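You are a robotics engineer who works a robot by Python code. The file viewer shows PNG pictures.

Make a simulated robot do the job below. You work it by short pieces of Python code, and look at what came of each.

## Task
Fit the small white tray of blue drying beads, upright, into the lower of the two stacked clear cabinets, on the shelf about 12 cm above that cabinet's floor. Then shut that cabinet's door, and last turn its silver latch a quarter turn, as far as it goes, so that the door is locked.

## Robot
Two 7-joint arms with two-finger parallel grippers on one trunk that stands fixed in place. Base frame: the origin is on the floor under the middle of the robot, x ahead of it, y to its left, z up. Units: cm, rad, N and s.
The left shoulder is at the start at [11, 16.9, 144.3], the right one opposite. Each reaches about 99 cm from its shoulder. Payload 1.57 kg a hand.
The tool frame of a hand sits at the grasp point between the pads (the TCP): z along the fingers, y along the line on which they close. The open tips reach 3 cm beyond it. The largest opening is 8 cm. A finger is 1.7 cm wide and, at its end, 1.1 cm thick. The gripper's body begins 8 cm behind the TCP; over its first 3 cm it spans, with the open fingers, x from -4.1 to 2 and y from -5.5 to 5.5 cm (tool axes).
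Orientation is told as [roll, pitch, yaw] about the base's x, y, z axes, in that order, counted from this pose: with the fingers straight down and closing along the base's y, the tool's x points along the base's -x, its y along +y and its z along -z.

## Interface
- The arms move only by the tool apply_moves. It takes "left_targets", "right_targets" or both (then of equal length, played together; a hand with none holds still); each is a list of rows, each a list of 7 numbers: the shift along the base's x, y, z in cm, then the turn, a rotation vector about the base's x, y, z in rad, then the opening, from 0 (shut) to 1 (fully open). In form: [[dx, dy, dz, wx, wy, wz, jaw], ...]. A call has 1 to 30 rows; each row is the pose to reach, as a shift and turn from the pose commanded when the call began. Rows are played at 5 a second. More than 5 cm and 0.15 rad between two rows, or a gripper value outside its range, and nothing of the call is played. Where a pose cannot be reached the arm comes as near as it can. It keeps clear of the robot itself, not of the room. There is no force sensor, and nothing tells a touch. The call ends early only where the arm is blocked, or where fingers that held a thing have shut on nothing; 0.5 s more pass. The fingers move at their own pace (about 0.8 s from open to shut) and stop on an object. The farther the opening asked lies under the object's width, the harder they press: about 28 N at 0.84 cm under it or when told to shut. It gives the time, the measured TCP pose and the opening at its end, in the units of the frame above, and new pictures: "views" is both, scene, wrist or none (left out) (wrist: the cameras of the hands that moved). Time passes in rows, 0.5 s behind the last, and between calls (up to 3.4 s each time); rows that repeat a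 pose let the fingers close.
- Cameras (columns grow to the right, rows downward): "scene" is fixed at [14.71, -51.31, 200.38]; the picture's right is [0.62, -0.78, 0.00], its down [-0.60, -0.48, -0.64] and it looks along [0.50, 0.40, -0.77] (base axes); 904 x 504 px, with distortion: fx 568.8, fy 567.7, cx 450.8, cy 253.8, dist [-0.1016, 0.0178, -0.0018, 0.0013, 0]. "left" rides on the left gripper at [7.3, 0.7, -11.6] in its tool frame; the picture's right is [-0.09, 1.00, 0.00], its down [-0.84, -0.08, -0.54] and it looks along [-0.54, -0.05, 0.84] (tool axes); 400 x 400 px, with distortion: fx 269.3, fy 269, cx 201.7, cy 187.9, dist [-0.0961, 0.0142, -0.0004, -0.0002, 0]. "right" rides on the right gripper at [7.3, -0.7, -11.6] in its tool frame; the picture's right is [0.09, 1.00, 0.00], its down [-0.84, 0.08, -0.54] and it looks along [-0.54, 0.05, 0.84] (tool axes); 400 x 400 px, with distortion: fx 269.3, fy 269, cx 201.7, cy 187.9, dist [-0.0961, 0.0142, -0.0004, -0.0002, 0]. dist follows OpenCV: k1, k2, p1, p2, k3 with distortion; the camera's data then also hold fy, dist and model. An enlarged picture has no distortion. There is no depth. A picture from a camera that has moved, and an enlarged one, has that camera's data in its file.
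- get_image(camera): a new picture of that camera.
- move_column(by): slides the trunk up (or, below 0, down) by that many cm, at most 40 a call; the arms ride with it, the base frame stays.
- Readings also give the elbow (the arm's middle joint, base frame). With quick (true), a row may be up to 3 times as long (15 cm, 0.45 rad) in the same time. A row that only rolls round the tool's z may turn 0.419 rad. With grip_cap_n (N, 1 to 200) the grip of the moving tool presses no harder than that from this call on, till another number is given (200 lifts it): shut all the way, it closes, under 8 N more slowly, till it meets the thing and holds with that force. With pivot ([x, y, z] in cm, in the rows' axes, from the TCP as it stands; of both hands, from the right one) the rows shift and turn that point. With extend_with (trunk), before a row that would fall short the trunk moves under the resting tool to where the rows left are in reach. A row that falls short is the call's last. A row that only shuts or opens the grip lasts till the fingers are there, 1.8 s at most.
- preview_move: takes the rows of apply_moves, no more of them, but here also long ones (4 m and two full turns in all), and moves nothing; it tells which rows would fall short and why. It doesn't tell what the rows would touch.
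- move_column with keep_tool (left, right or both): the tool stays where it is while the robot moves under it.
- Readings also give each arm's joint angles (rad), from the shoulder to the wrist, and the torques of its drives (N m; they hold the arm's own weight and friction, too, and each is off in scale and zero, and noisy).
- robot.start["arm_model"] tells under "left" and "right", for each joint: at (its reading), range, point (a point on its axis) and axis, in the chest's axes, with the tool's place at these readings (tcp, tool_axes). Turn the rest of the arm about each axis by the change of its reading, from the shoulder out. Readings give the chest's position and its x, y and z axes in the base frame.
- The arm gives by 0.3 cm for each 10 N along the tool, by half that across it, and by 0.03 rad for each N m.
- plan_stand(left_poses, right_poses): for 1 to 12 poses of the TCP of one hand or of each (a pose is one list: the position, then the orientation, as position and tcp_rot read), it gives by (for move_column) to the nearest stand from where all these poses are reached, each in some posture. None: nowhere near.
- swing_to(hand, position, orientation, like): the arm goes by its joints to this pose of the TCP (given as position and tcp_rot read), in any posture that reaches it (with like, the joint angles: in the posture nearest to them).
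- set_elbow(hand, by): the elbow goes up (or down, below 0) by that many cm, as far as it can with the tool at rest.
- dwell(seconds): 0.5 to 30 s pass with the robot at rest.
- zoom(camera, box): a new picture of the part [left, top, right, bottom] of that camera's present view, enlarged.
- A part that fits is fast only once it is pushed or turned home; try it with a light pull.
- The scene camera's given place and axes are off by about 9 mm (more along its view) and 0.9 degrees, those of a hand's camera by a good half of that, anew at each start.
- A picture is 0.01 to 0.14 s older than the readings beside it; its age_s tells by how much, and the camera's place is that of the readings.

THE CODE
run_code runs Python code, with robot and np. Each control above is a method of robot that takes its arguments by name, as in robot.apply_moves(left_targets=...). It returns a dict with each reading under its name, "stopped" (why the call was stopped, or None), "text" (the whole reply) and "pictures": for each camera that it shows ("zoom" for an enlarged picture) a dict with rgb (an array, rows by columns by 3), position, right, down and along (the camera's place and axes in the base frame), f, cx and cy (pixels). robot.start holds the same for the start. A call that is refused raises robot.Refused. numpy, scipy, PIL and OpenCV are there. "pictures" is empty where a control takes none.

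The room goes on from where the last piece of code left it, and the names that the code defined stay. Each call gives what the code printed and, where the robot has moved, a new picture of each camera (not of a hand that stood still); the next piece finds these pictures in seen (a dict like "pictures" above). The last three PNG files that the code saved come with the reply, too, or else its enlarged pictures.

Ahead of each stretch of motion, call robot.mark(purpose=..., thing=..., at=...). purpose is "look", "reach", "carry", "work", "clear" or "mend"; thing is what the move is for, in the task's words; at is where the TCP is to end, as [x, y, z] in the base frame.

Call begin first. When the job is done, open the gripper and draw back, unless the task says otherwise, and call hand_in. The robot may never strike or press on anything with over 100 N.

Request:
begin()

```text
The code runs in /workdir/runs/start0.
t: 0.0
left_position: [65.42, 16.82, 118.89]
left_tcp_rot: [-0.003, -0.001, 0.0]
left_grip_width: 7.98
left_joint angles: [0.838, 0.646, -0.518, 0.082, 0.36, -0.688, 0.344]
left_joint torques: [-0.31, 7.76, 2.36, 4.25, 0.03, -0.1, 0.02]
left_elbow: [47.19, 23.45, 140.35]
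right_position: [65.43, -16.9, 118.94]
right_tcp_rot: [0.001, 0.0, 0.002]
right_grip_width: 8.0
right_joint angles: [0.838, 0.646, -0.518, 0.082, 0.36, -0.688, 0.344]
right_joint torques: [0.09, 11.81, 2.91, 1.43, 0.04, -0.05, 0.04]
right_elbow: [46.95, -23.1, 140.25]
trunk travel left (down, up): [-75.7, 13.3]
chest position: [0.54, -0.0, 136.41]
chest axes: [[1.0, 0.0, -0.0034], [0.0, 1.0, 0.0], [0.0034, 0.0, 1.0]]
at 0 s; pictures: scene, right, left
```

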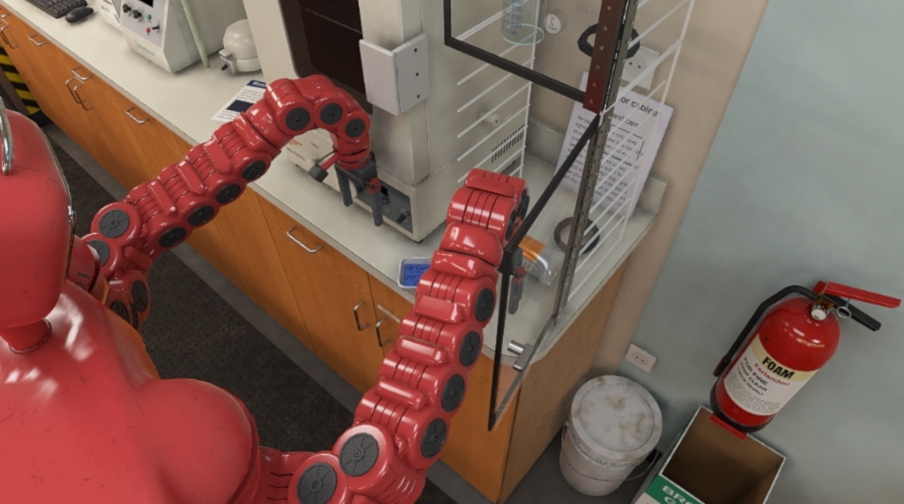

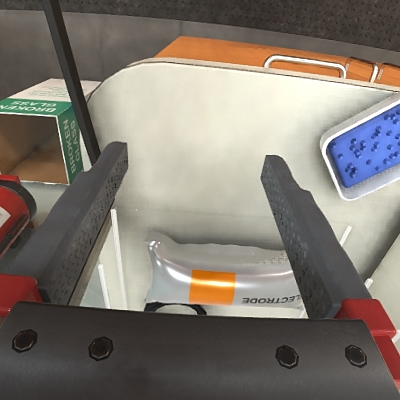

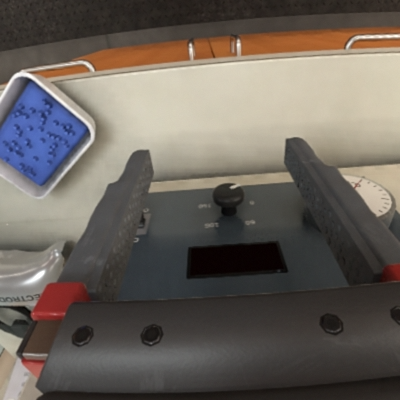

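```python
import json
s=robot.start
for k,v in s.items():
    if k not in('pictures','text'): print(k,v)
for c,p in s['pictures'].items():
    print(c,{k:v for k,v in p.items() if k!='rgb'})
from PIL import Image
def Z(cam,box,name):
    r=robot.zoom(camera=cam,box=box)
    p=r['pictures']['zoom']
    Image.fromarray(p['rgb']).save(name)
    return p
z1=Z('scene',[380,100,700,440],'z1.png')
print({k:v for k,v in z1.items() if k!='rgb'}, z1['rgb'].shape)
z2=Z('scene',[420,0,720,220],'z2.png')
z3=Z('scene',[470,290,590,440],'z3.png')
```

```text
stopped None
t 0.0
left_position [65.42, 16.82, 118.89]
left_tcp_rot [-0.003, -0.001, 0.0]
left_grip_width 7.98
left_joint angles [0.838, 0.646, -0.518, 0.082, 0.36, -0.688, 0.344]
left_joint torques [-0.31, 7.76, 2.36, 4.25, 0.03, -0.1, 0.02]
left_elbow [47.19, 23.45, 140.35]
right_position [65.43, -16.9, 118.94]
right_tcp_rot [0.001, 0.0, 0.002]
right_grip_width 8.0
right_joint angles [0.838, 0.646, -0.518, 0.082, 0.36, -0.688, 0.344]
right_joint torques [0.09, 11.81, 2.91, 1.43, 0.04, -0.05, 0.04]
right_elbow [46.95, -23.1, 140.25]
trunk travel left (down, up) [-75.7, 13.3]
chest position [0.54, -0.0, 136.41]
chest axes [[1.0, 0.0, -0.0034], [0.0, 1.0, 0.0], [0.0034, 0.0, 1.0]]
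arm_model {'left': {'at': [0.83828, 0.64647, -0.51801, 0.08238, 0.36041, -0.68783, 0.34366], 'range': [[-2.46091, 2.46091], [-0.41888, 0.64577], [-0.62832, 0.62832], [-0.29671, 0.64577], [-2.86234, 2.86234], [-0.68068, 0.68068], [-3.00197, 3.00197]], 'point': [[10.51, 16.94, 7.99], [16.58, 23.63, -6.66], [25.4, 29.19, -2.76], [46.49, 23.39, 4.13], [51.25, 21.68, 6.89], [64.56, 16.92, 3.99], [64.59, 16.91, -2.01]], 'axis': [[-0.0034, 0.0, 1.0], [2.2306, -2.0061, 0.0076], [-0.4882, -0.5357, 1.8641], [-0.6264, -3.7504, -1.2419], [-0.8265, 0.2965, -0.4785], [-1.0117, -2.8243, -0.0026], [-0.0061, 0.0013, 1.0]], 'slides': [False, False, False, False, False, False, False], 'tcp': [64.69, 16.89, -17.51], 'tool_axes': [[-1.0, 0.0003, -0.0061], [0.0003, 1.0, -0.0013], [0.0061, -0.0013, -1.0]]}, 'right': {'at': [0.83846, 0.64595, -0.51819, 0.08255, 0.35919, -0.68783, 0.34366], 'range': [[-2.46091, 2.46091], [-0.41888, 0.64577], [-0.62832, 0.62832], [-0.29671, 0.64577], [-2.86234, 2.86234], [-0.68068, 0.68068], [-3.00197, 3.00197]], 'point': [[10.51, -16.94, 7.99], [16.58, -23.63, -6.67], [25.4, -29.19, -2.78], [46.5, -23.39, 4.1], [51.26, -21.68, 6.86], [64.56, -16.92, 3.96], [64.6, -16.91, -2.04]], 'axis': [[0.0034, 0.0, -1.0], [-2.2309, -2.0057, -0.0076], [0.4864, -0.5339, -1.865], [0.6287, -3.7513, 1.2379], [0.8265, 0.2964, 0.4786], [1.0115, -2.8243, 0.0026], [0.0062, 0.0013, -1.0]], 'slides': [False, False, False, False, False, False, False], 'tcp': [64.69, -16.89, -17.54], 'tool_axes': [[-1.0, -0.0002, -0.0062], [-0.0002, 1.0, 0.0013], [0.0062, 0.0013, -1.0]]}}
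scene {'position': array([ 14.71, -51.31, 200.38]), 'right': array([ 0.6206, -0.7841,  0.    ]), 'down': array([-0.6021, -0.4766, -0.6406]), 'along': array([ 0.5023,  0.3975, -0.7679]), 'f': 568.8, 'cx': 450.8, 'cy': 253.8, 'fy': 567.7, 'dist': array([-0.1016,  0.0178, -0.0018,  0.0013,  0.    ]), 'model': 'radial', 'age_s': 0.07}
right {'position': array([ 58.11, -17.52, 130.64]), 'right': array([-0.0922,  0.9957,  0.0013]), 'down': array([0.8375, 0.0768, 0.541 ]), 'along': array([ 0.5386,  0.051 , -0.841 ]), 'f': 269.3, 'cx': 201.7, 'cy': 187.9, 'fy': 269.0, 'dist': array([-0.0961,  0.0142, -0.0004, -0.0002,  0.    ]), 'model': 'radial', 'age_s': 0.096}
left {'position': array([ 58.07,  17.57, 130.43]), 'right': array([ 0.0926,  0.9957, -0.0016]), 'down': array([ 0.8368, -0.077 ,  0.542 ]), 'along': array([ 0.5395, -0.0516, -0.8404]), 'f': 269.3, 'cx': 201.7, 'cy': 187.9, 'fy': 269.0, 'dist': array([-0.0961,  0.0142, -0.0004, -0.0002,  0.    ]), 'model': 'radial', 'age_s': 0.074}
{'position': array([ 14.71, -51.31, 200.38]), 'right': array([ 0.6206, -0.7841,  0.    ]), 'down': array([-0.6021, -0.4766, -0.6406]), 'along': array([ 0.5023,  0.3975, -0.7679]), 'f': 821.9, 'cx': 318.2, 'cy': 227.8, 'age_s': 0.07} (506, 904, 3)
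at 0 s; pictures: z1.png, z2.png, z3.png
```

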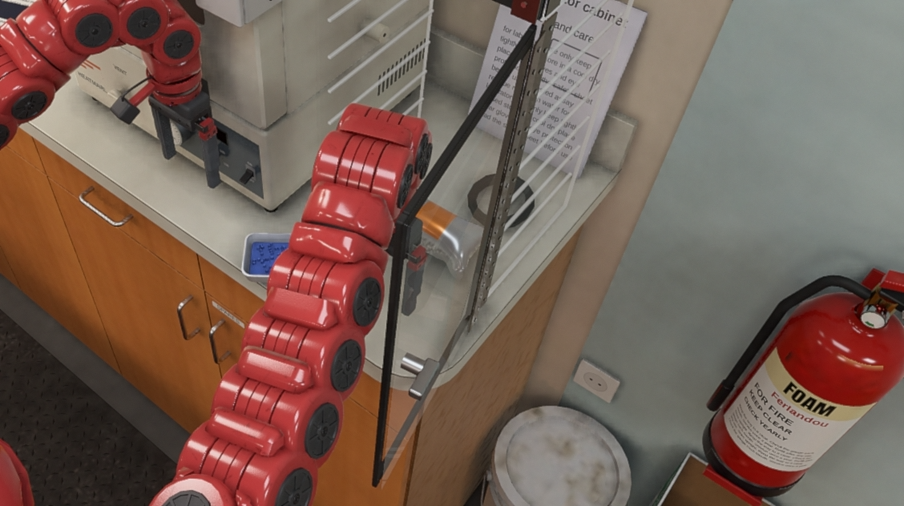

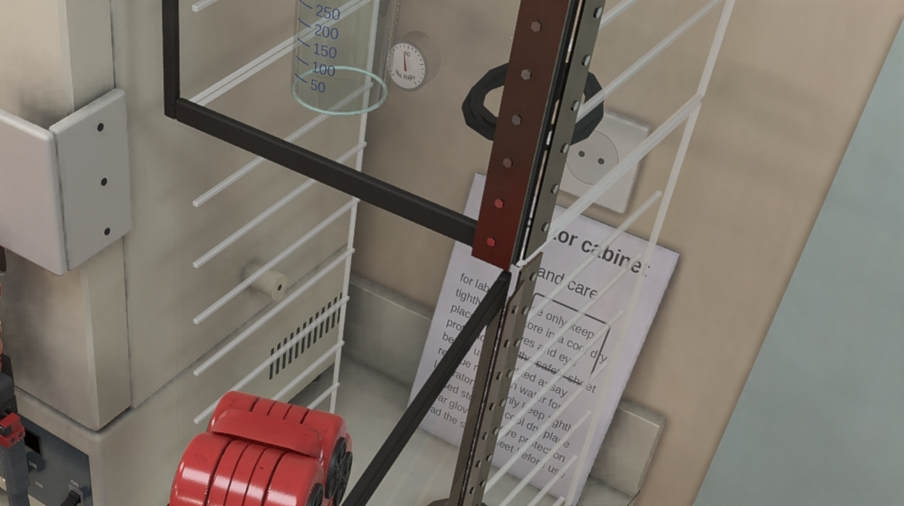

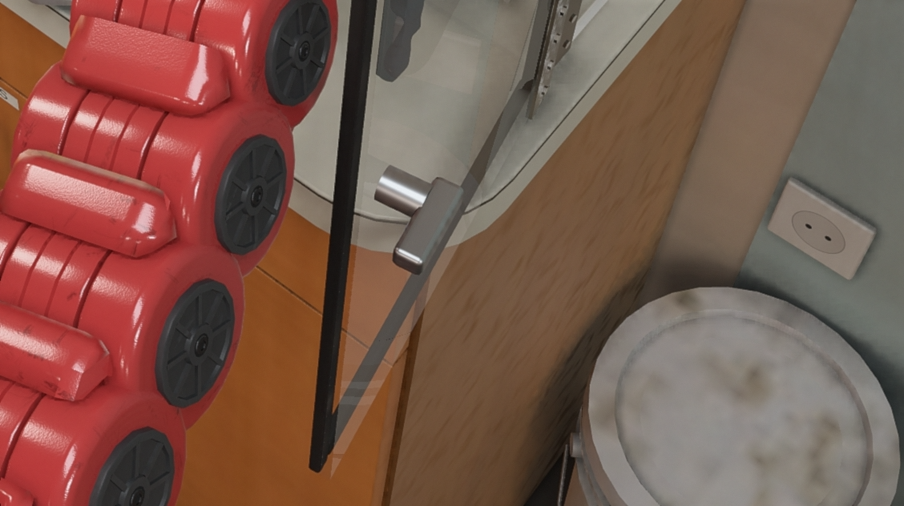

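```python
import cv2
def ray(p,u,v):
    if 'dist' in p:
        K=np.array([[p['f'],0,p['cx']],[0,p.get('fy',p['f']),p['cy']],[0,0,1]])
        x,y=cv2.undistortPointsIter(np.array([[[u,v]]],float),K,np.array(p['dist'],float),None,None,(3,100,1e-9))[0,0]
    else:
        x=(u-p['cx'])/p['f'];y=(v-p['cy'])/p['f']
    d=x*np.array(p['right'])+y*np.array(p['down'])+np.array(p['along'])
    return np.array(p['position'],float),d/np.linalg.norm(d)
def hit(p,u,v,ax,val):
    o,d=ray(p,u,v); return o+d*(val-o[ax])/d[ax]
def tri(*obs):
    A=np.zeros((3,3));b=np.zeros(3);R=[]
    for p,u,v in obs:
        o,d=ray(p,u,v);M=np.eye(3)-np.outer(d,d);A+=M;b+=M@o;R.append((o,M))
    X=np.linalg.solve(A,b)
    return X.round(2),[round(float(np.linalg.norm(M@(X-o))),2) for o,M in R]
def proj(p,X):
    X=np.atleast_2d(np.array(X,float))-p['position']
    c=np.stack([X@p['right'],X@p['down'],X@p['along']],1)
    K=np.array([[p['f'],0,p['cx']],[0,p.get('fy',p['f']),p['cy']],[0,0,1]])
    uv,_=cv2.projectPoints(c,np.zeros(3),np.zeros(3),K,np.array(p.get('dist',np.zeros(5)),float))
    return uv[:,0]
R0=Z('right',[0,0,400,400],'r0.png')
L0=Z('left',[0,0,400,400],'l0.png')
S0=Z('scene',[380,200,620,330],'s0.png')
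for p in(R0,L0,S0): print({k:v for k,v in p.items() if k!='rgb'}, p['rgb'].shape)
```

```text
{'position': array([ 58.11, -17.52, 130.64]), 'right': array([-0.0922,  0.9957,  0.0013]), 'down': array([0.8375, 0.0768, 0.541 ]), 'along': array([ 0.5386,  0.051 , -0.841 ]), 'f': 239.0, 'cx': 201.6, 'cy': 186.2, 'age_s': 0.096} (400, 400, 3)
{'position': array([ 58.07,  17.57, 130.43]), 'right': array([ 0.0926,  0.9957, -0.0016]), 'down': array([ 0.8368, -0.077 ,  0.542 ]), 'along': array([ 0.5395, -0.0516, -0.8404]), 'f': 239.0, 'cx': 201.6, 'cy': 186.2, 'age_s': 0.074} (400, 400, 3)
{'position': array([ 14.71, -51.31, 200.38]), 'right': array([ 0.6206, -0.7841,  0.    ]), 'down': array([-0.6021, -0.4766, -0.6406]), 'along': array([ 0.5023,  0.3975, -0.7679]), 'f': 2124.2, 'cx': 265.5, 'cy': 210.1, 'age_s': 0.07} (506, 904, 3)
at 0 s; pictures: r0.png, l0.png, s0.png
```

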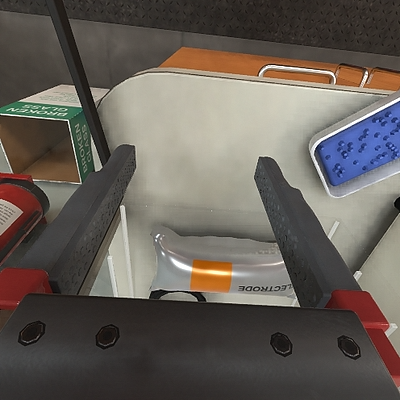

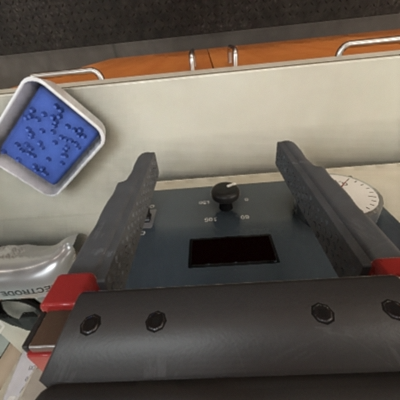

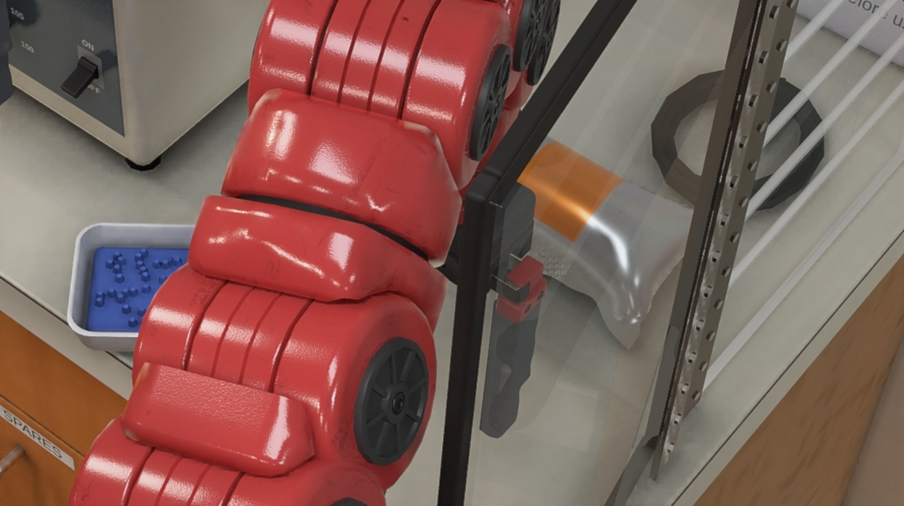

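```python
def mosaic(cam,box=None,n=3,name=None,scale=3):
    W,H=(904,504) if cam=='scene' else (400,400)
    if box is None: box=[0,0,W,H]
    l,t,r,b=box
    base=robot.start['pictures'][cam]
    f=base['f']*scale
    tiles=[]
    for i in range(n):
        for j in range(n):
            w=(r-l)/n;h=(b-t)/n
            bx=[max(0,int(l+i*w-3)),max(0,int(t+j*h-3)),min(W,int(l+(i+1)*w+3)),min(H,int(t+(j+1)*h+3))]
            tiles.append(robot.zoom(camera=cam,box=bx)['pictures']['zoom'])
    cx=(base['cx']-l)*scale;cy=(base['cy']-t)*scale
    OW,OH=int((r-l)*scale),int((b-t)*scale)
    out=np.zeros((OH,OW,3),np.uint8);best=np.zeros((OH,OW))-1e9
    uu,vv=np.meshgrid(np.arange(OW),np.arange(OH))
    for p in tiles:
        h,w=p['rgb'].shape[:2]
        mx=((uu-cx)/f*p['f']+p['cx']).astype(np.float32);my=((vv-cy)/f*p['f']+p['cy']).astype(np.float32)
        im=cv2.remap(p['rgb'],mx,my,cv2.INTER_LINEAR)
        sc=np.minimum(np.minimum(mx,w-1-mx),np.minimum(my,h-1-my))
        m=(sc>best)&(sc>=0)
        out[m]=im[m];best[m]=sc[m]
    q={k:tiles[0][k] for k in('position','right','down','along')}
    q.update(f=f,cx=cx,cy=cy,rgb=out)
    if name: Image.fromarray(out).save(name)
    return q
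RM0=mosaic('right',name='rm0.png')
LM0=mosaic('left',name='lm0.png')
SM0=mosaic('scene',[380,0,720,450],n=4,name='sm0.png',scale=3)
```

```text
at 0 s; pictures: rm0.png, lm0.png, sm0.png
```

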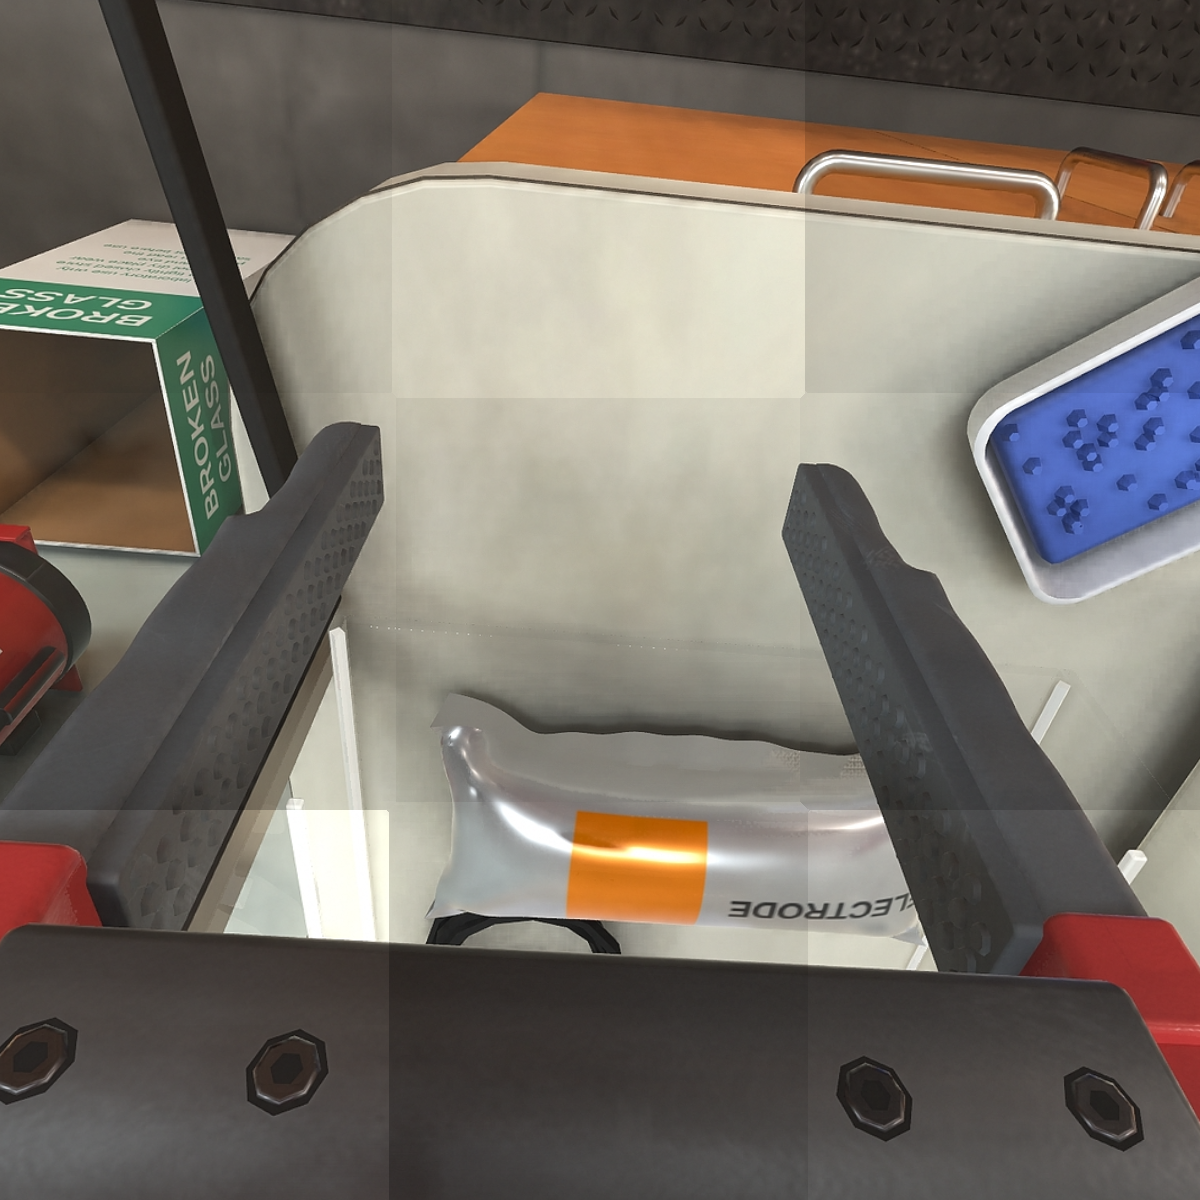

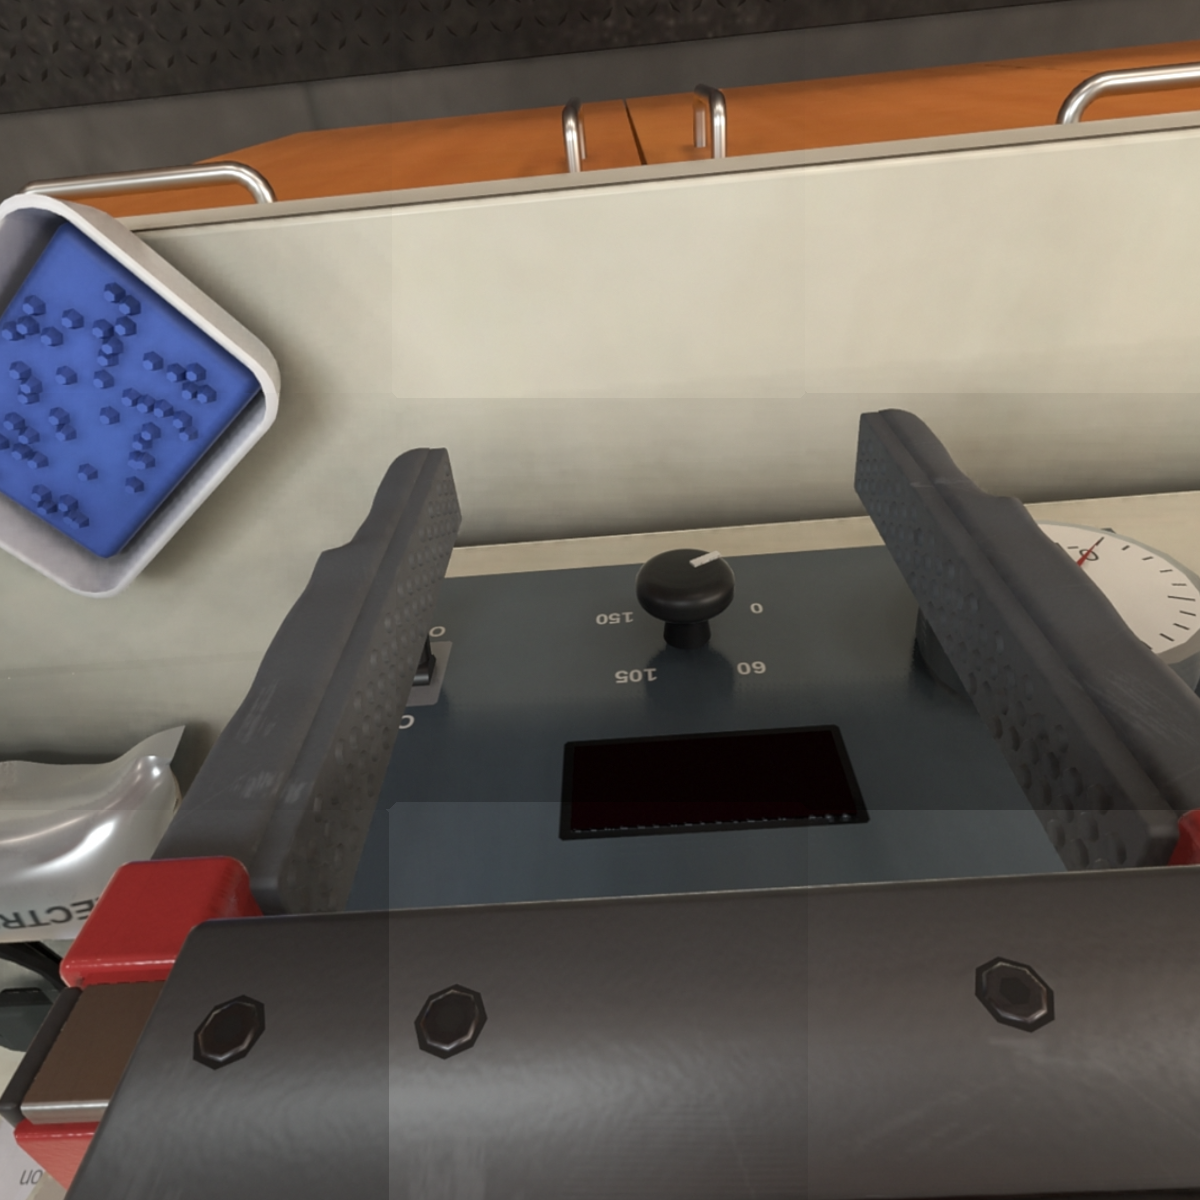

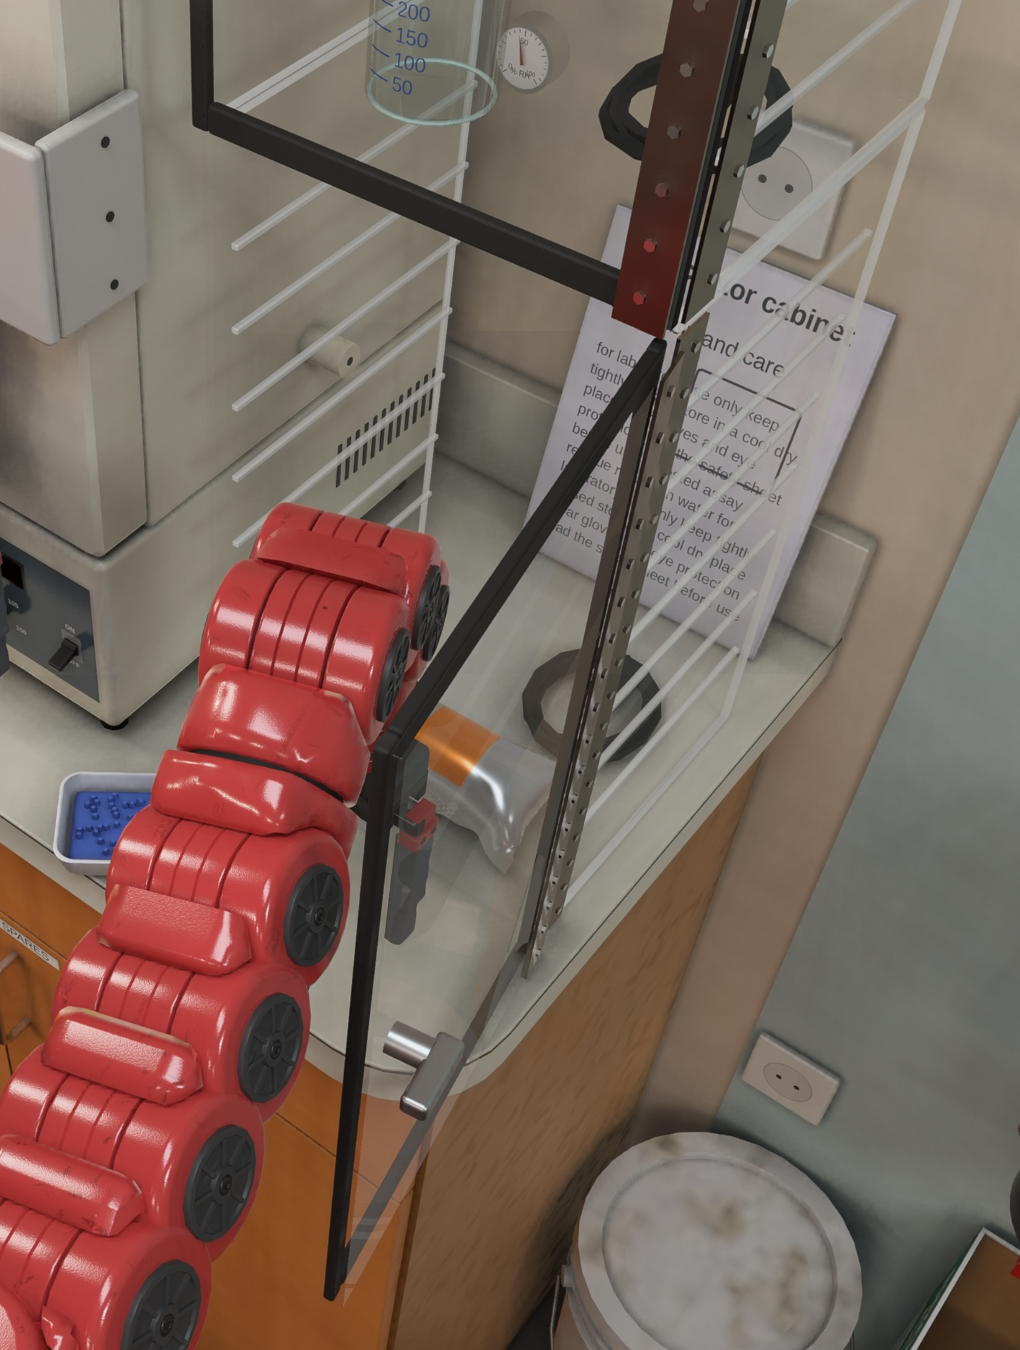

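```python
np.set_printoptions(precision=2,suppress=True,linewidth=150)
print('blue C',tri((RM0,1052,563),(LM0,108,557)))
print('rim C',tri((RM0,1048,602),(LM0,103,597)))
print('blue B',tri((SM0,76,793),(LM0,261,386)))
print('rim B',tri((SM0,65,776),(LM0,276,400)))
print('rim A',tri((SM0,56,858),(LM0,22,195)))
print('pouch tip',tri((RM0,455,693),(SM0,505,872)))
print('orange c',tri((RM0,577,811),(SM0,462,785)))
print('switch',tri((LM0,425,660),(SM0,62,655)))
for z in (88,90,92,94):
    print(z,'hinge bottom',hit(SM0,530,975,2,z),'door bottom',hit(SM0,332,1298,2,z),'back corner',hit(SM0,727,712,2,z), 'floor edge',hit(RM0,370,627,2,z),hit(RM0,660,648,2,z),hit(RM0,1060,670,2,z))
    print('  counter edge',hit(RM0,500,178,2,z),hit(RM0,1200,255,2,z),hit(LM0,140,232,2,z),hit(LM0,1200,125,2,z),hit(SM0,0,815,2,z),hit(SM0,320,1040,2,z))
T0=mosaic('left',[0,50,110,220],n=2,name='t0.png',scale=6)
T1=mosaic('right',[300,70,400,220],n=2,name='t1.png',scale=6)
```

```text
blue C (array([ 71.44,  -0.81, 107.18]), [0.23, 0.23])
rim C (array([ 72.47,  -0.97, 108.07]), [0.22, 0.22])
blue B (array([ 67.99,   4.46, 103.98]), [1.17, 1.17])
rim B (array([ 68.06,   5.41, 105.17]), [1.11, 1.11])
rim A (array([ 61.35,   0.61, 106.39]), [1.37, 1.37])
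pouch tip (array([ 85.44, -22.47, 100.34]), [0.28, 0.28])
orange c (array([ 87.24, -16.64, 105.11]), [0.9, 0.9])
switch (array([ 74.6 ,  10.13, 110.09]), [0.24, 0.24])
88 hinge bottom [ 86.59 -25.88  88.  ] door bottom [ 56.04 -28.97  88.  ] back corner [120.72 -25.09  88.  ] floor edge [ 91.79 -29.94  88.  ] [ 91.8  -10.63  88.  ] [91.2  16.95 88.  ]
  counter edge [ 63.96 -21.99  88.  ] [64.25 13.23 88.  ] [63.77 -6.13 88.  ] [63.8  44.59 88.  ] [72.63 17.16 88.  ] [ 71.79 -16.5   88.  ]
90 hinge bottom [ 85.31 -26.33  90.  ] door bottom [ 55.3  -29.37  90.  ] back corner [118.83 -25.56  90.  ] floor edge [ 90.21 -29.36  90.  ] [ 90.22 -10.96  90.  ] [89.65 15.33 90.  ]
  counter edge [ 63.68 -21.78  90.  ] [63.96 11.79 90.  ] [63.5  -5.01 90.  ] [63.53 43.32 90.  ] [71.6  15.94 90.  ] [ 70.77 -17.12  90.  ]
92 hinge bottom [ 84.03 -26.79  92.  ] door bottom [ 54.56 -29.77  92.  ] back corner [116.95 -26.02  92.  ] floor edge [ 88.63 -28.78  92.  ] [ 88.64 -11.28  92.  ] [88.1  13.72 92.  ]
  counter edge [ 63.41 -21.57  92.  ] [63.67 10.34 92.  ] [63.23 -3.9  92.  ] [63.26 42.04 92.  ] [70.57 14.72 92.  ] [ 69.76 -17.74  92.  ]
94 hinge bottom [ 82.75 -27.24  94.  ] door bottom [ 53.83 -30.17  94.  ] back corner [115.06 -26.49  94.  ] floor edge [ 87.05 -28.19  94.  ] [ 87.06 -11.6   94.  ] [86.55 12.1  94.  ]
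  counter edge [ 63.13 -21.36  94.  ] [63.38  8.9  94.  ] [62.96 -2.78 94.  ] [62.99 40.77 94.  ] [69.54 13.51 94.  ] [ 68.74 -18.36  94.  ]
at 0 s; pictures: t0.png, t1.png
```

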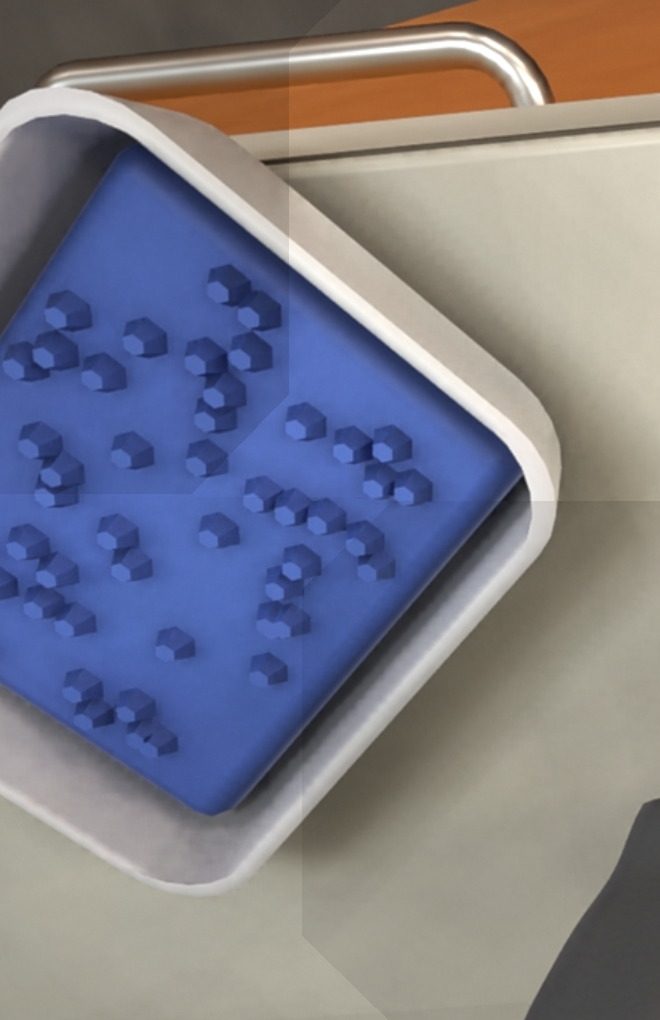

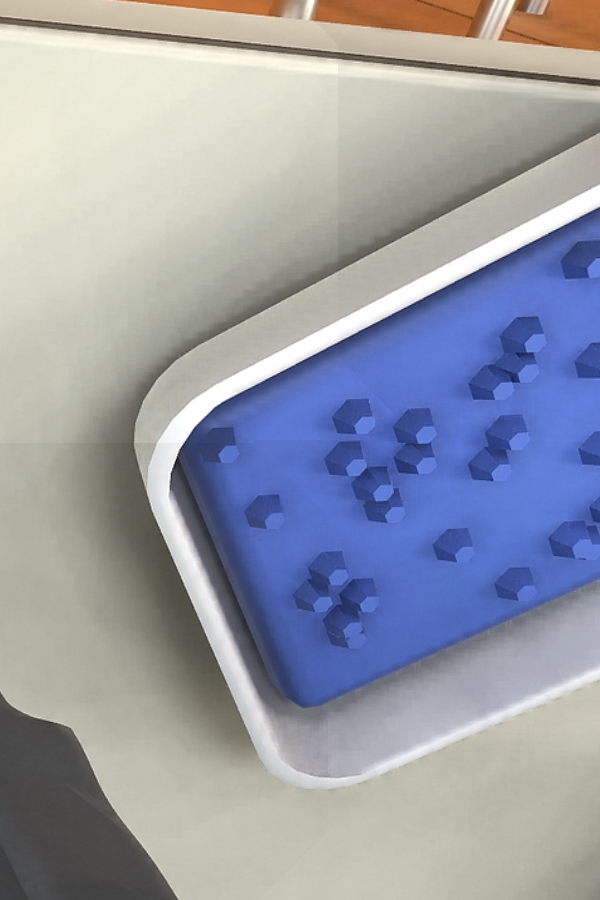

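```python
from scipy.spatial.transform import Rotation as Rot
R0m=np.diag([-1.,1,-1])
def Rtool(rpy): return Rot.from_euler('xyz',rpy).as_matrix()@R0m
def rpy_of(R): return Rot.from_matrix(R@R0m.T).as_euler('xyz')
def pose(st,h): return np.array(st[h+'_position'],float),Rtool(st[h+'_tcp_rot'])
for h,M in(('right',RM0),('left',LM0)):
    P,R=pose(s,h)
    for y in(-4,4):
        for x in(0.85,0,-0.85):
            X=P+R@[x,y,3]
            print(h,x,y,proj(M,X),proj(SM0,X),proj(s['pictures']['scene'],X))
F1=Z('scene',[320,160,420,240],'f1.png')
F2=Z('scene',[480,250,580,350],'f2.png')
F3=Z('scene',[385,240,465,300],'f3.png')
for h,M in(('left',F1),('right',F2)):
    P,R=pose(s,h)
    for y in(-5.1,-4,4,5.1):
        print(h,y,[proj(M,P+R@[x,y,3]) for x in (0.85,-0.85)])
```

```text
right 0.85 -4 [[400.04 420.02]] [[331.34 921.51]] [[490.4  306.97]]
right 0 -4 [[402.02 459.74]] [[339.61 912.3 ]] [[493.15 303.91]]
right -0.85 -4 [[403.89 497.26]] [[347.81 903.17]] [[495.88 300.88]]
right 0.85 4 [[805.45 453.95]] [[225.81 854.89]] [[455.27 284.88]]
right 0 4 [[796.15 491.79]] [[234.26 846.22]] [[458.08 282.01]]
right -0.85 4 [[787.36 527.58]] [[242.64 837.63]] [[460.88 279.15]]
left 0.85 -4 [[396.95 459.12]] [[-73.45 665.8 ]] [[355.86 222.07]]
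left 0 -4 [[406.62 497.05]] [[-64.63 658.61]] [[358.78 219.68]]
left -0.85 -4 [[415.77 532.92]] [[-55.87 651.46]] [[361.68 217.31]]
left 0.85 4 [[804.98 423.85]] [[-155.99  613.74]] [[328.74 204.9 ]]
left 0 4 [[803.24 463.72]] [[-147.11  606.93]] [[331.66 202.64]]
left -0.85 4 [[801.59 501.37]] [[-138.29  600.16]] [[334.57 200.39]]
left -5.1 [array([[389.45, 408.83]]), array([[426.12, 378.66]])]
left -4 [array([[365.01, 393.41]]), array([[401.71, 363.47]])]
left 4 [array([[192.68, 284.73]]), array([[229.63, 256.37]])]
left 5.1 [array([[169.71, 270.24]]), array([[206.69, 242.09]])]
right -5.1 [array([[276.46, 302.26]]), array([[303.88, 271.36]])]
right -4 [array([[251.36, 286.42]]), array([[278.87, 255.78]])]
right 4 [array([[ 75.09, 175.15]]), array([[103.2 , 146.33]])]
right 5.1 [array([[ 51.68, 160.37]]), array([[ 79.87, 131.78]])]
at 0 s; pictures: f1.png, f2.png, f3.png
```

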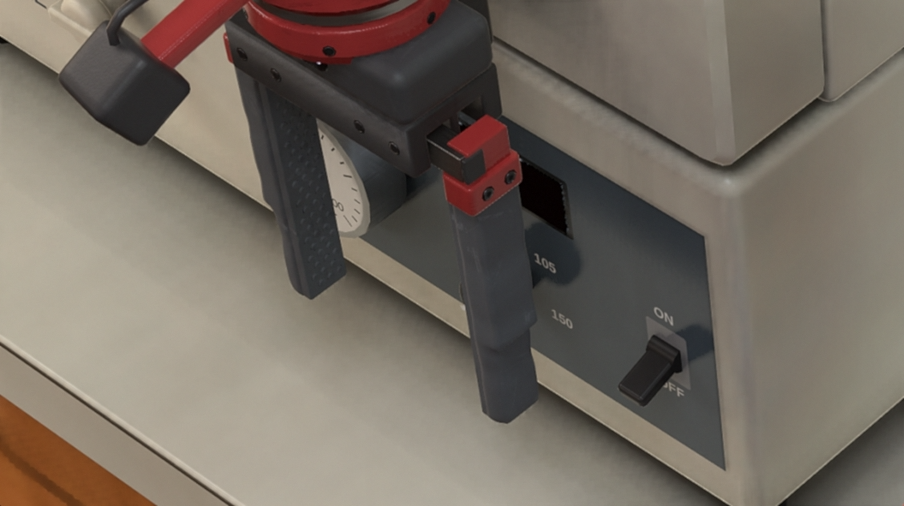

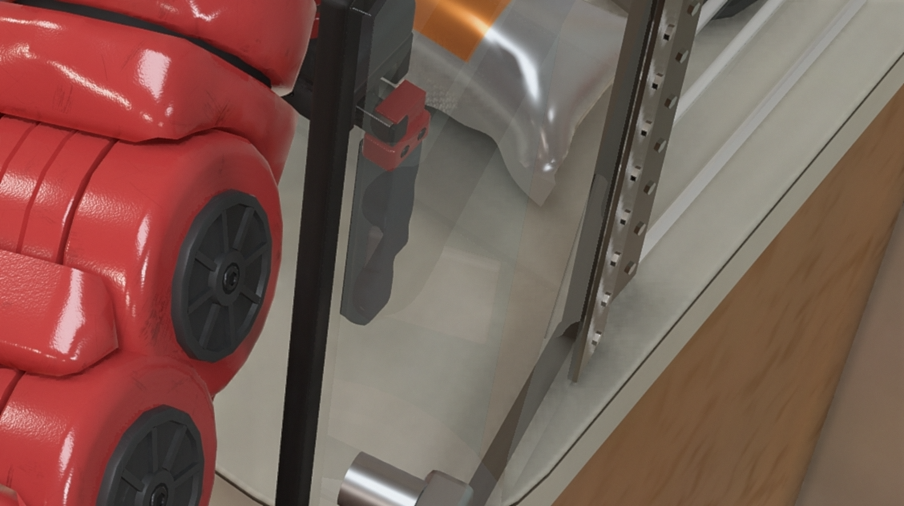

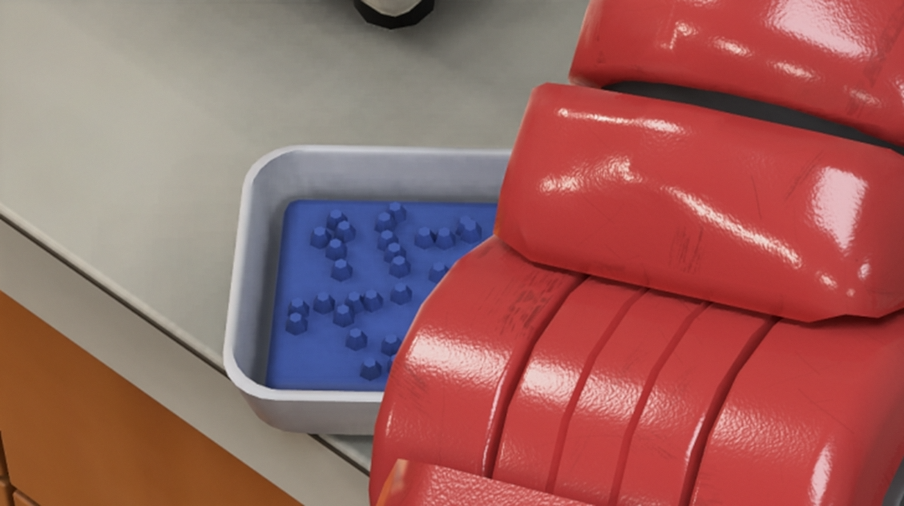

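```python
G1=Z('scene',[480,370,800,504],'g1.png')
G2=Z('scene',[270,200,440,360],'g2.png')
G3=mosaic('scene',[0,0,904,504],n=2,name='g3.png',scale=1.7)
```

```text
at 0 s; pictures: g1.png, g2.png, g3.png
```

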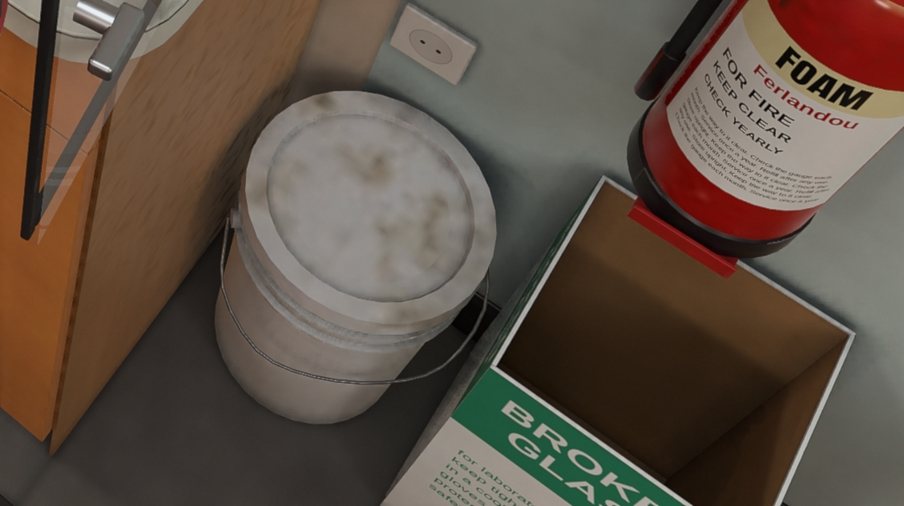

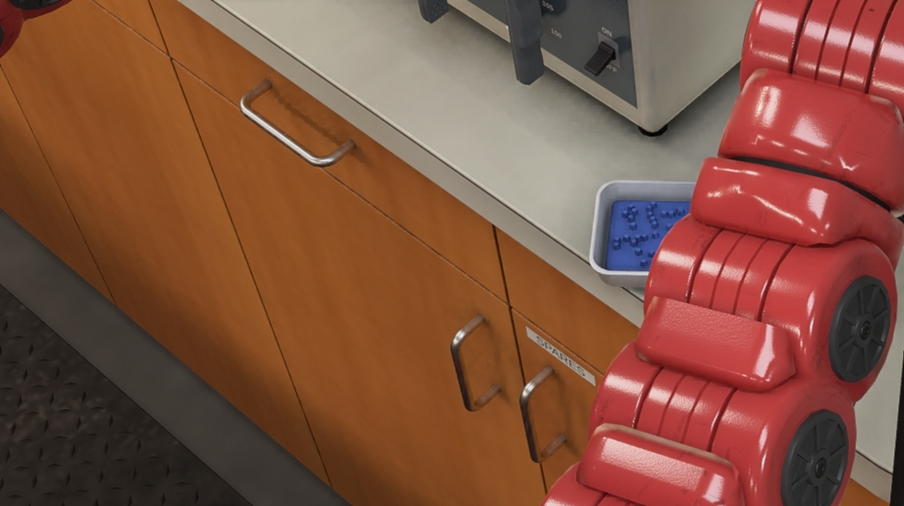

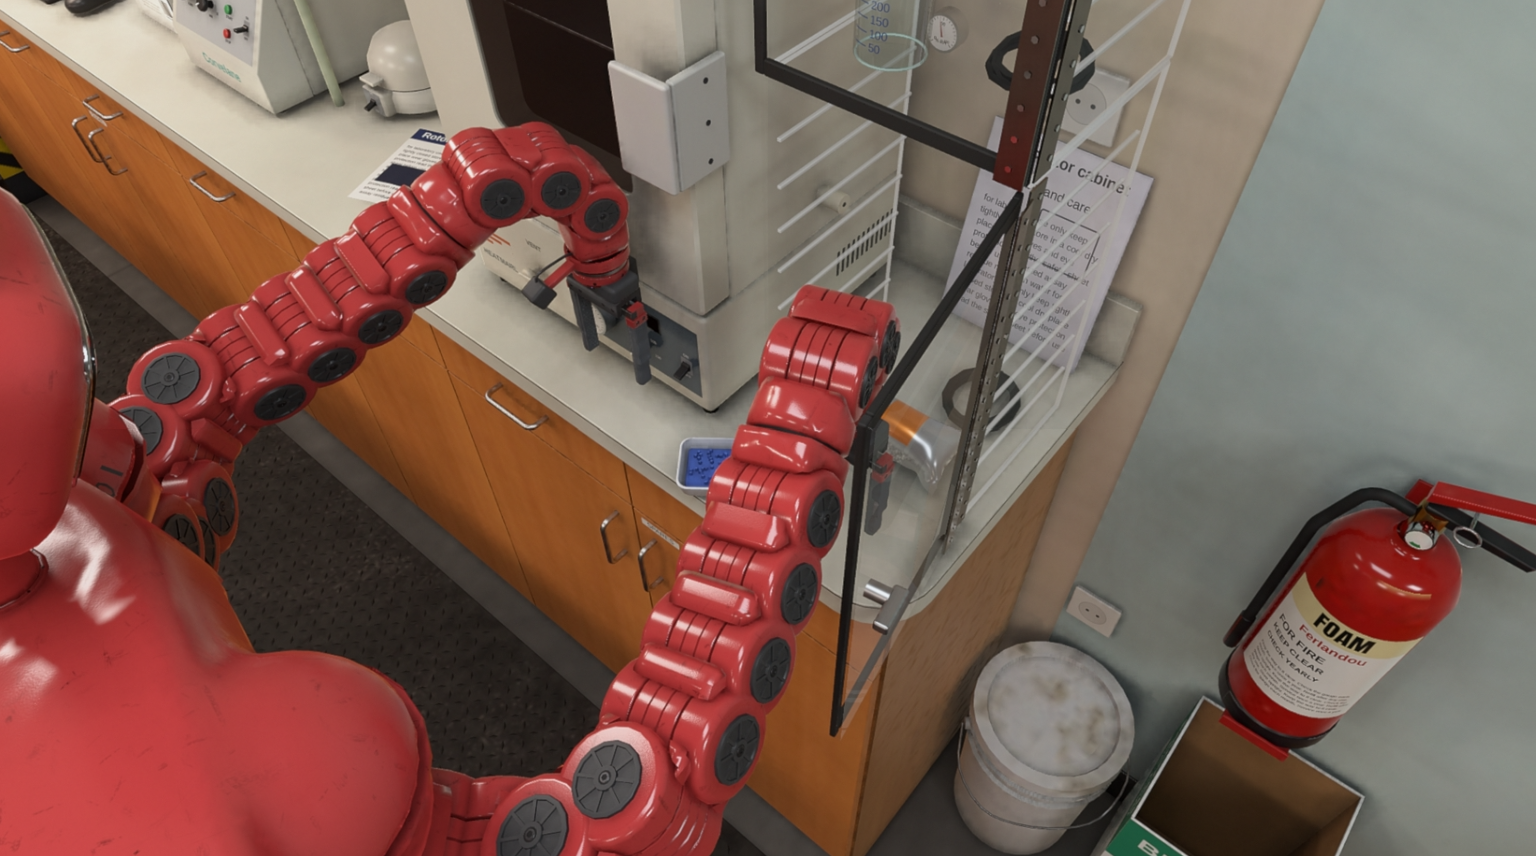

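```python
from scipy.optimize import least_squares
for p in(SM0,F1,F2,F3,G1,G2,G3,z1,z2,z3,S0): p['cam']='scene'
for p in(LM0,T0): p['cam']='left'
for p in(RM0,T1): p['cam']='right'
CAL={c:np.zeros(6) for c in('scene','left','right')}
def cor(p,cal=None):
    c=(cal or CAL)[p['cam']]
    A=np.stack([p['right'],p['down'],p['along']],1)
    B=A@Rot.from_rotvec(c[3:]).as_matrix()
    q=dict(p);q.update(position=p['position']+A@c[:3],right=B[:,0],down=B[:,1],along=B[:,2]);return q
def nres(p,X,u,v,cal):
    q=cor(p,cal);d=X-q['position'];z=d@q['along']
    return np.array([d@q['right']/z-(u-p['cx'])/p['f'],d@q['down']/z-(v-p['cy'])/p['f']])
SIG={'scene':0.001,'left':0.003,'right':0.003}
pts={
'b1':[(T0,170,647),(T1,459,552)],'b2':[(T0,262,673),(T1,521,590)],'b3':[(T0,76,690),(T1,333,576)],'b4':[(T0,130,710),(T1,365,602)],
'b5':[(T0,300,424),(F3,341,264)],'b6':[(T0,138,340),(F3,356,334)],'b7':[(T0,60,313),(F3,370,364)],'b8':[(T0,201,461),(F3,401,289)],'b9':[(T0,222,286),(F3,296,318)],'b10':[(T0,407,490),(F3,336,214)],
't150':[(LM0,615,618),(F1,562,319)],'t105':[(LM0,635,676),(F1,545,264)],'d1':[(LM0,565,742),(F1,573,238)],'d2':[(LM0,559,838),(F1,566,183)],
'ptip':[(RM0,455,693),(F2,541,205)],'or':[(RM0,577,811),(F2,465,62)],'C':[(LM0,57,917),(RM0,860,909)],'T':[(LM0,32,920),(RM0,836,909)],
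'box1':[(RM0,155,341),(G1,493,367)],'box2':[(RM0,198,555),(G1,604,177)],'box3':[(RM0,202,297),(G1,451,417)],
}
PL,RL=pose(s,'left');PR,RR=pose(s,'right')
# tool features: (pic, P,R, fn(params)->tool xyz, u,v)
tf=[]
def tip(sx,sy): return lambda t:np.array([sx*t[0],sy*t[5],t[6]])
def scr(i): return lambda t:np.array([t[1],[-t[3],-t[4],t[4],t[3]][i],t[2]])
tf+=[(RM0,PR,RR,tip(1,-1),380,427),(RM0,PR,RR,tip(-1,-1),383,497),(RM0,PR,RR,tip(1,1),798,464),(RM0,PR,RR,tip(-1,1),783,533)]
tf+=[(LM0,PL,RL,tip(1,-1),446,448),(LM0,PL,RL,tip(-1,-1),461,517),(LM0,PL,RL,tip(1,1),861,414),(LM0,PL,RL,tip(-1,1),856,485)]
tf+=[(RM0,PR,RR,scr(i),*uv) for i,uv in enumerate([(36,1059),(286,1072),(873,1098),(1103,1108)])]
tf+=[(LM0,PL,RL,scr(i),*uv) for i,uv in enumerate([(229,1031),(451,1021),(1014,994)])]
tf+=[(F1,PL,RL,scr(3-i),*uv) for i,uv in enumerate([(243,55),(275,74),(359,126),(394,147)])]
tf+=[(F1,PL,RL,tip(1,1),311,299),(F1,PL,RL,tip(-1,1),346,273)]
lines=[(SM0,(201,0),(201,125),'z'),(SM0,(384,760),(331,1295),'z'),(SM0,(955,5),(727,712),'z'),(SM0,(465,165),(424,530),'z'),(G3,(1322,0),(1058,615),'z'),(SM0,(669,0),(612,317),'z'),
(G2,(150,0),(329,482),'z'),(G2,(494,227),(546,490),'z'),(G2,(212,0),(590,262),'y'),(RM0,(500,178),(1200,255),'y'),(LM0,(140,232),(1200,125),'y'),(G3,(0,3),(675,480),'y')]
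def run_ba():
    global CAL,TP,XP
    names=list(pts)
    x0=np.concatenate([CAL['scene'],CAL['left'],CAL['right'],[0.8,2,-8.5,3.5,2,4,3],[0]]+[tri(*[(cor(p),u,v) for p,u,v in pts[n]])[0] for n in names])
    def f(x,verb=False):
        cal={'scene':x[:6],'left':x[6:12],'right':x[12:18]};t=x[18:25];yaw=x[25];r=[]
        r+=list(x[:3]/[.7,.7,1.2])+list(x[3:6]/0.014)
        for o in(6,12): r+=list(x[o:o+3]/.45)+list(x[o+3:o+6]/0.008)
        r+=[(t[5]-4)/0.05,(t[6]-3)/0.05,(t[1]-2)/0.2,yaw/0.05]
        for i,n in enumerate(names):
            X=x[26+3*i:29+3*i]
            e=np.concatenate([nres(p,X,u,v,cal)/SIG[p['cam']] for p,u,v in pts[n]]);r+=list(e)
            if verb: print(n,X,e)
        for p,P,R,fn,u,v in tf:
            e=nres(p,P+R@fn(t),u,v,cal)/SIG[p['cam']];r+=list(e)
            if verb: print('tf',p['cam'],e)
        for p,a,b,ax in lines:
            q=cor(p,cal);n=np.cross(ray(q,*a)[1],ray(q,*b)[1]);L=np.linalg.norm(n);n/=L
            d={'z':[0,0,1],'y':[-np.sin(yaw),np.cos(yaw),0]}[ax]
            e=n@d/(0.002/L);r.append(e)
            if verb: print('line',a,e)
        return np.array(r)
    so=least_squares(f,x0,loss='soft_l1');x=so.x;f(x,True)
    CAL={'scene':x[:6],'left':x[6:12],'right':x[12:18]};TP=x[18:25]
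    XP={n:x[26+3*i:29+3*i] for i,n in enumerate(names)}
    for c in CAL: print(c,CAL[c][:3],np.degrees(CAL[c][3:]))
    print(TP,np.degrees(x[25]))
run_ba()
```

```text
b1 [ 67.79  -0.34 108.37] [ 0.02  0.29  0.03 -0.28]
b2 [ 68.33   0.9  108.39] [ 0.01  0.16  0.01 -0.15]
b3 [ 68.36  -2.09 108.4 ] [ 0.02  0.29  0.03 -0.29]
b4 [ 68.76  -1.41 108.4 ] [ 0.01  0.14  0.01 -0.13]
b5 [ 64.58   3.04 108.41] [-0.02  0.18 -0.23  0.22]
b6 [ 63.24   1.29 108.4 ] [-0.01  0.1  -0.14  0.12]
b7 [ 62.79   0.41 108.41] [-0.01  0.06 -0.08  0.07]
b8 [ 64.98   1.4  108.38] [-0.01  0.1  -0.13  0.12]
b9 [ 62.64   2.75 108.41] [-0.03  0.16 -0.24  0.19]
b10 [ 65.65   4.2  108.43] [-0.02  0.19 -0.23  0.23]
t150 [ 70.88  15.59 113.47] [-0.02 -0.16  0.14 -0.28]
t105 [ 70.86  16.05 115.84] [-0.05 -0.22  0.16 -0.47]
d1 [ 70.84  14.48 117.9 ] [ 0.04  0.12 -0.08  0.28]
d2 [ 70.86  14.48 120.4 ] [ 0.01  0.03 -0.01  0.09]
ptip [ 79.43 -20.89 106.96] [-0.03 -0.13  0.04 -0.17]
or [ 80.25 -16.04 111.52] [-0.01 -0.01 -0.   -0.01]
C [ 82.93  -5.75 112.83] [-0.02 -0.55 -0.03  0.53]
T [ 82.91  -6.64 112.91] [-0.02 -0.61 -0.04  0.59]
box1 [ 87.84 -59.77  49.37] [-0.06  0.19 -0.09  0.08]
box2 [113.3  -59.69  49.61] [-0.01  0.16 -0.04  0.08]
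box3 [ 86.15 -59.47  37.82] [ 0.29 -0.89  0.34 -0.27]
tf right [-0.22 -0.04]
tf right [0.22 0.67]
tf right [0.48 0.16]
tf right [-0.38 -0.28]
tf left [0.23 0.14]
tf left [ 0.06 -0.28]
tf left [ 0.03 -0.31]
tf left [-0.39 -0.14]
tf right [-0.76  0.17]
tf right [ 1.13 -0.38]
tf right [ 0.4  -0.04]
tf right [-0.63  0.13]
tf left [0.12 0.31]
tf left [-0.33 -0.  ]
tf left [ 0.19 -0.22]
tf scene [ 0.24 -0.07]
tf scene [0.49 0.31]
tf scene [-0.19 -0.1 ]
tf scene [-0.4  -0.05]
tf scene [ 0.49 -0.35]
tf scene [ 0.09 -0.06]
line (201, 0) 0.5309646404757506
line (384, 760) -0.06746390259616819
line (955, 5) -0.28107659814237407
line (465, 165) 0.17988946785194027
line (1322, 0) -0.39876214644791325
line (669, 0) -1.1098020474277213
line (150, 0) 0.511947629579998
line (494, 227) 0.051990809066163046
line (212, 0) -0.6710325913377465
line (500, 178) -0.26140040481252996
line (140, 232) 0.5649782117873322
line (0, 3) 0.9285961409294333
scene [-0.1   0.3   0.22] [ 0.56 -1.73 -0.99]
left [-1.    0.31  0.08] [ 0.14 -0.06 -0.14]
right [ 0.16 -0.16  0.42] [-0.02  0.33 -0.31]
[ 0.77  1.89 -8.82  3.28  1.8   4.04  3.  ] -0.008641218376291617
at 0 s; pictures: none, as the robot has not moved
```

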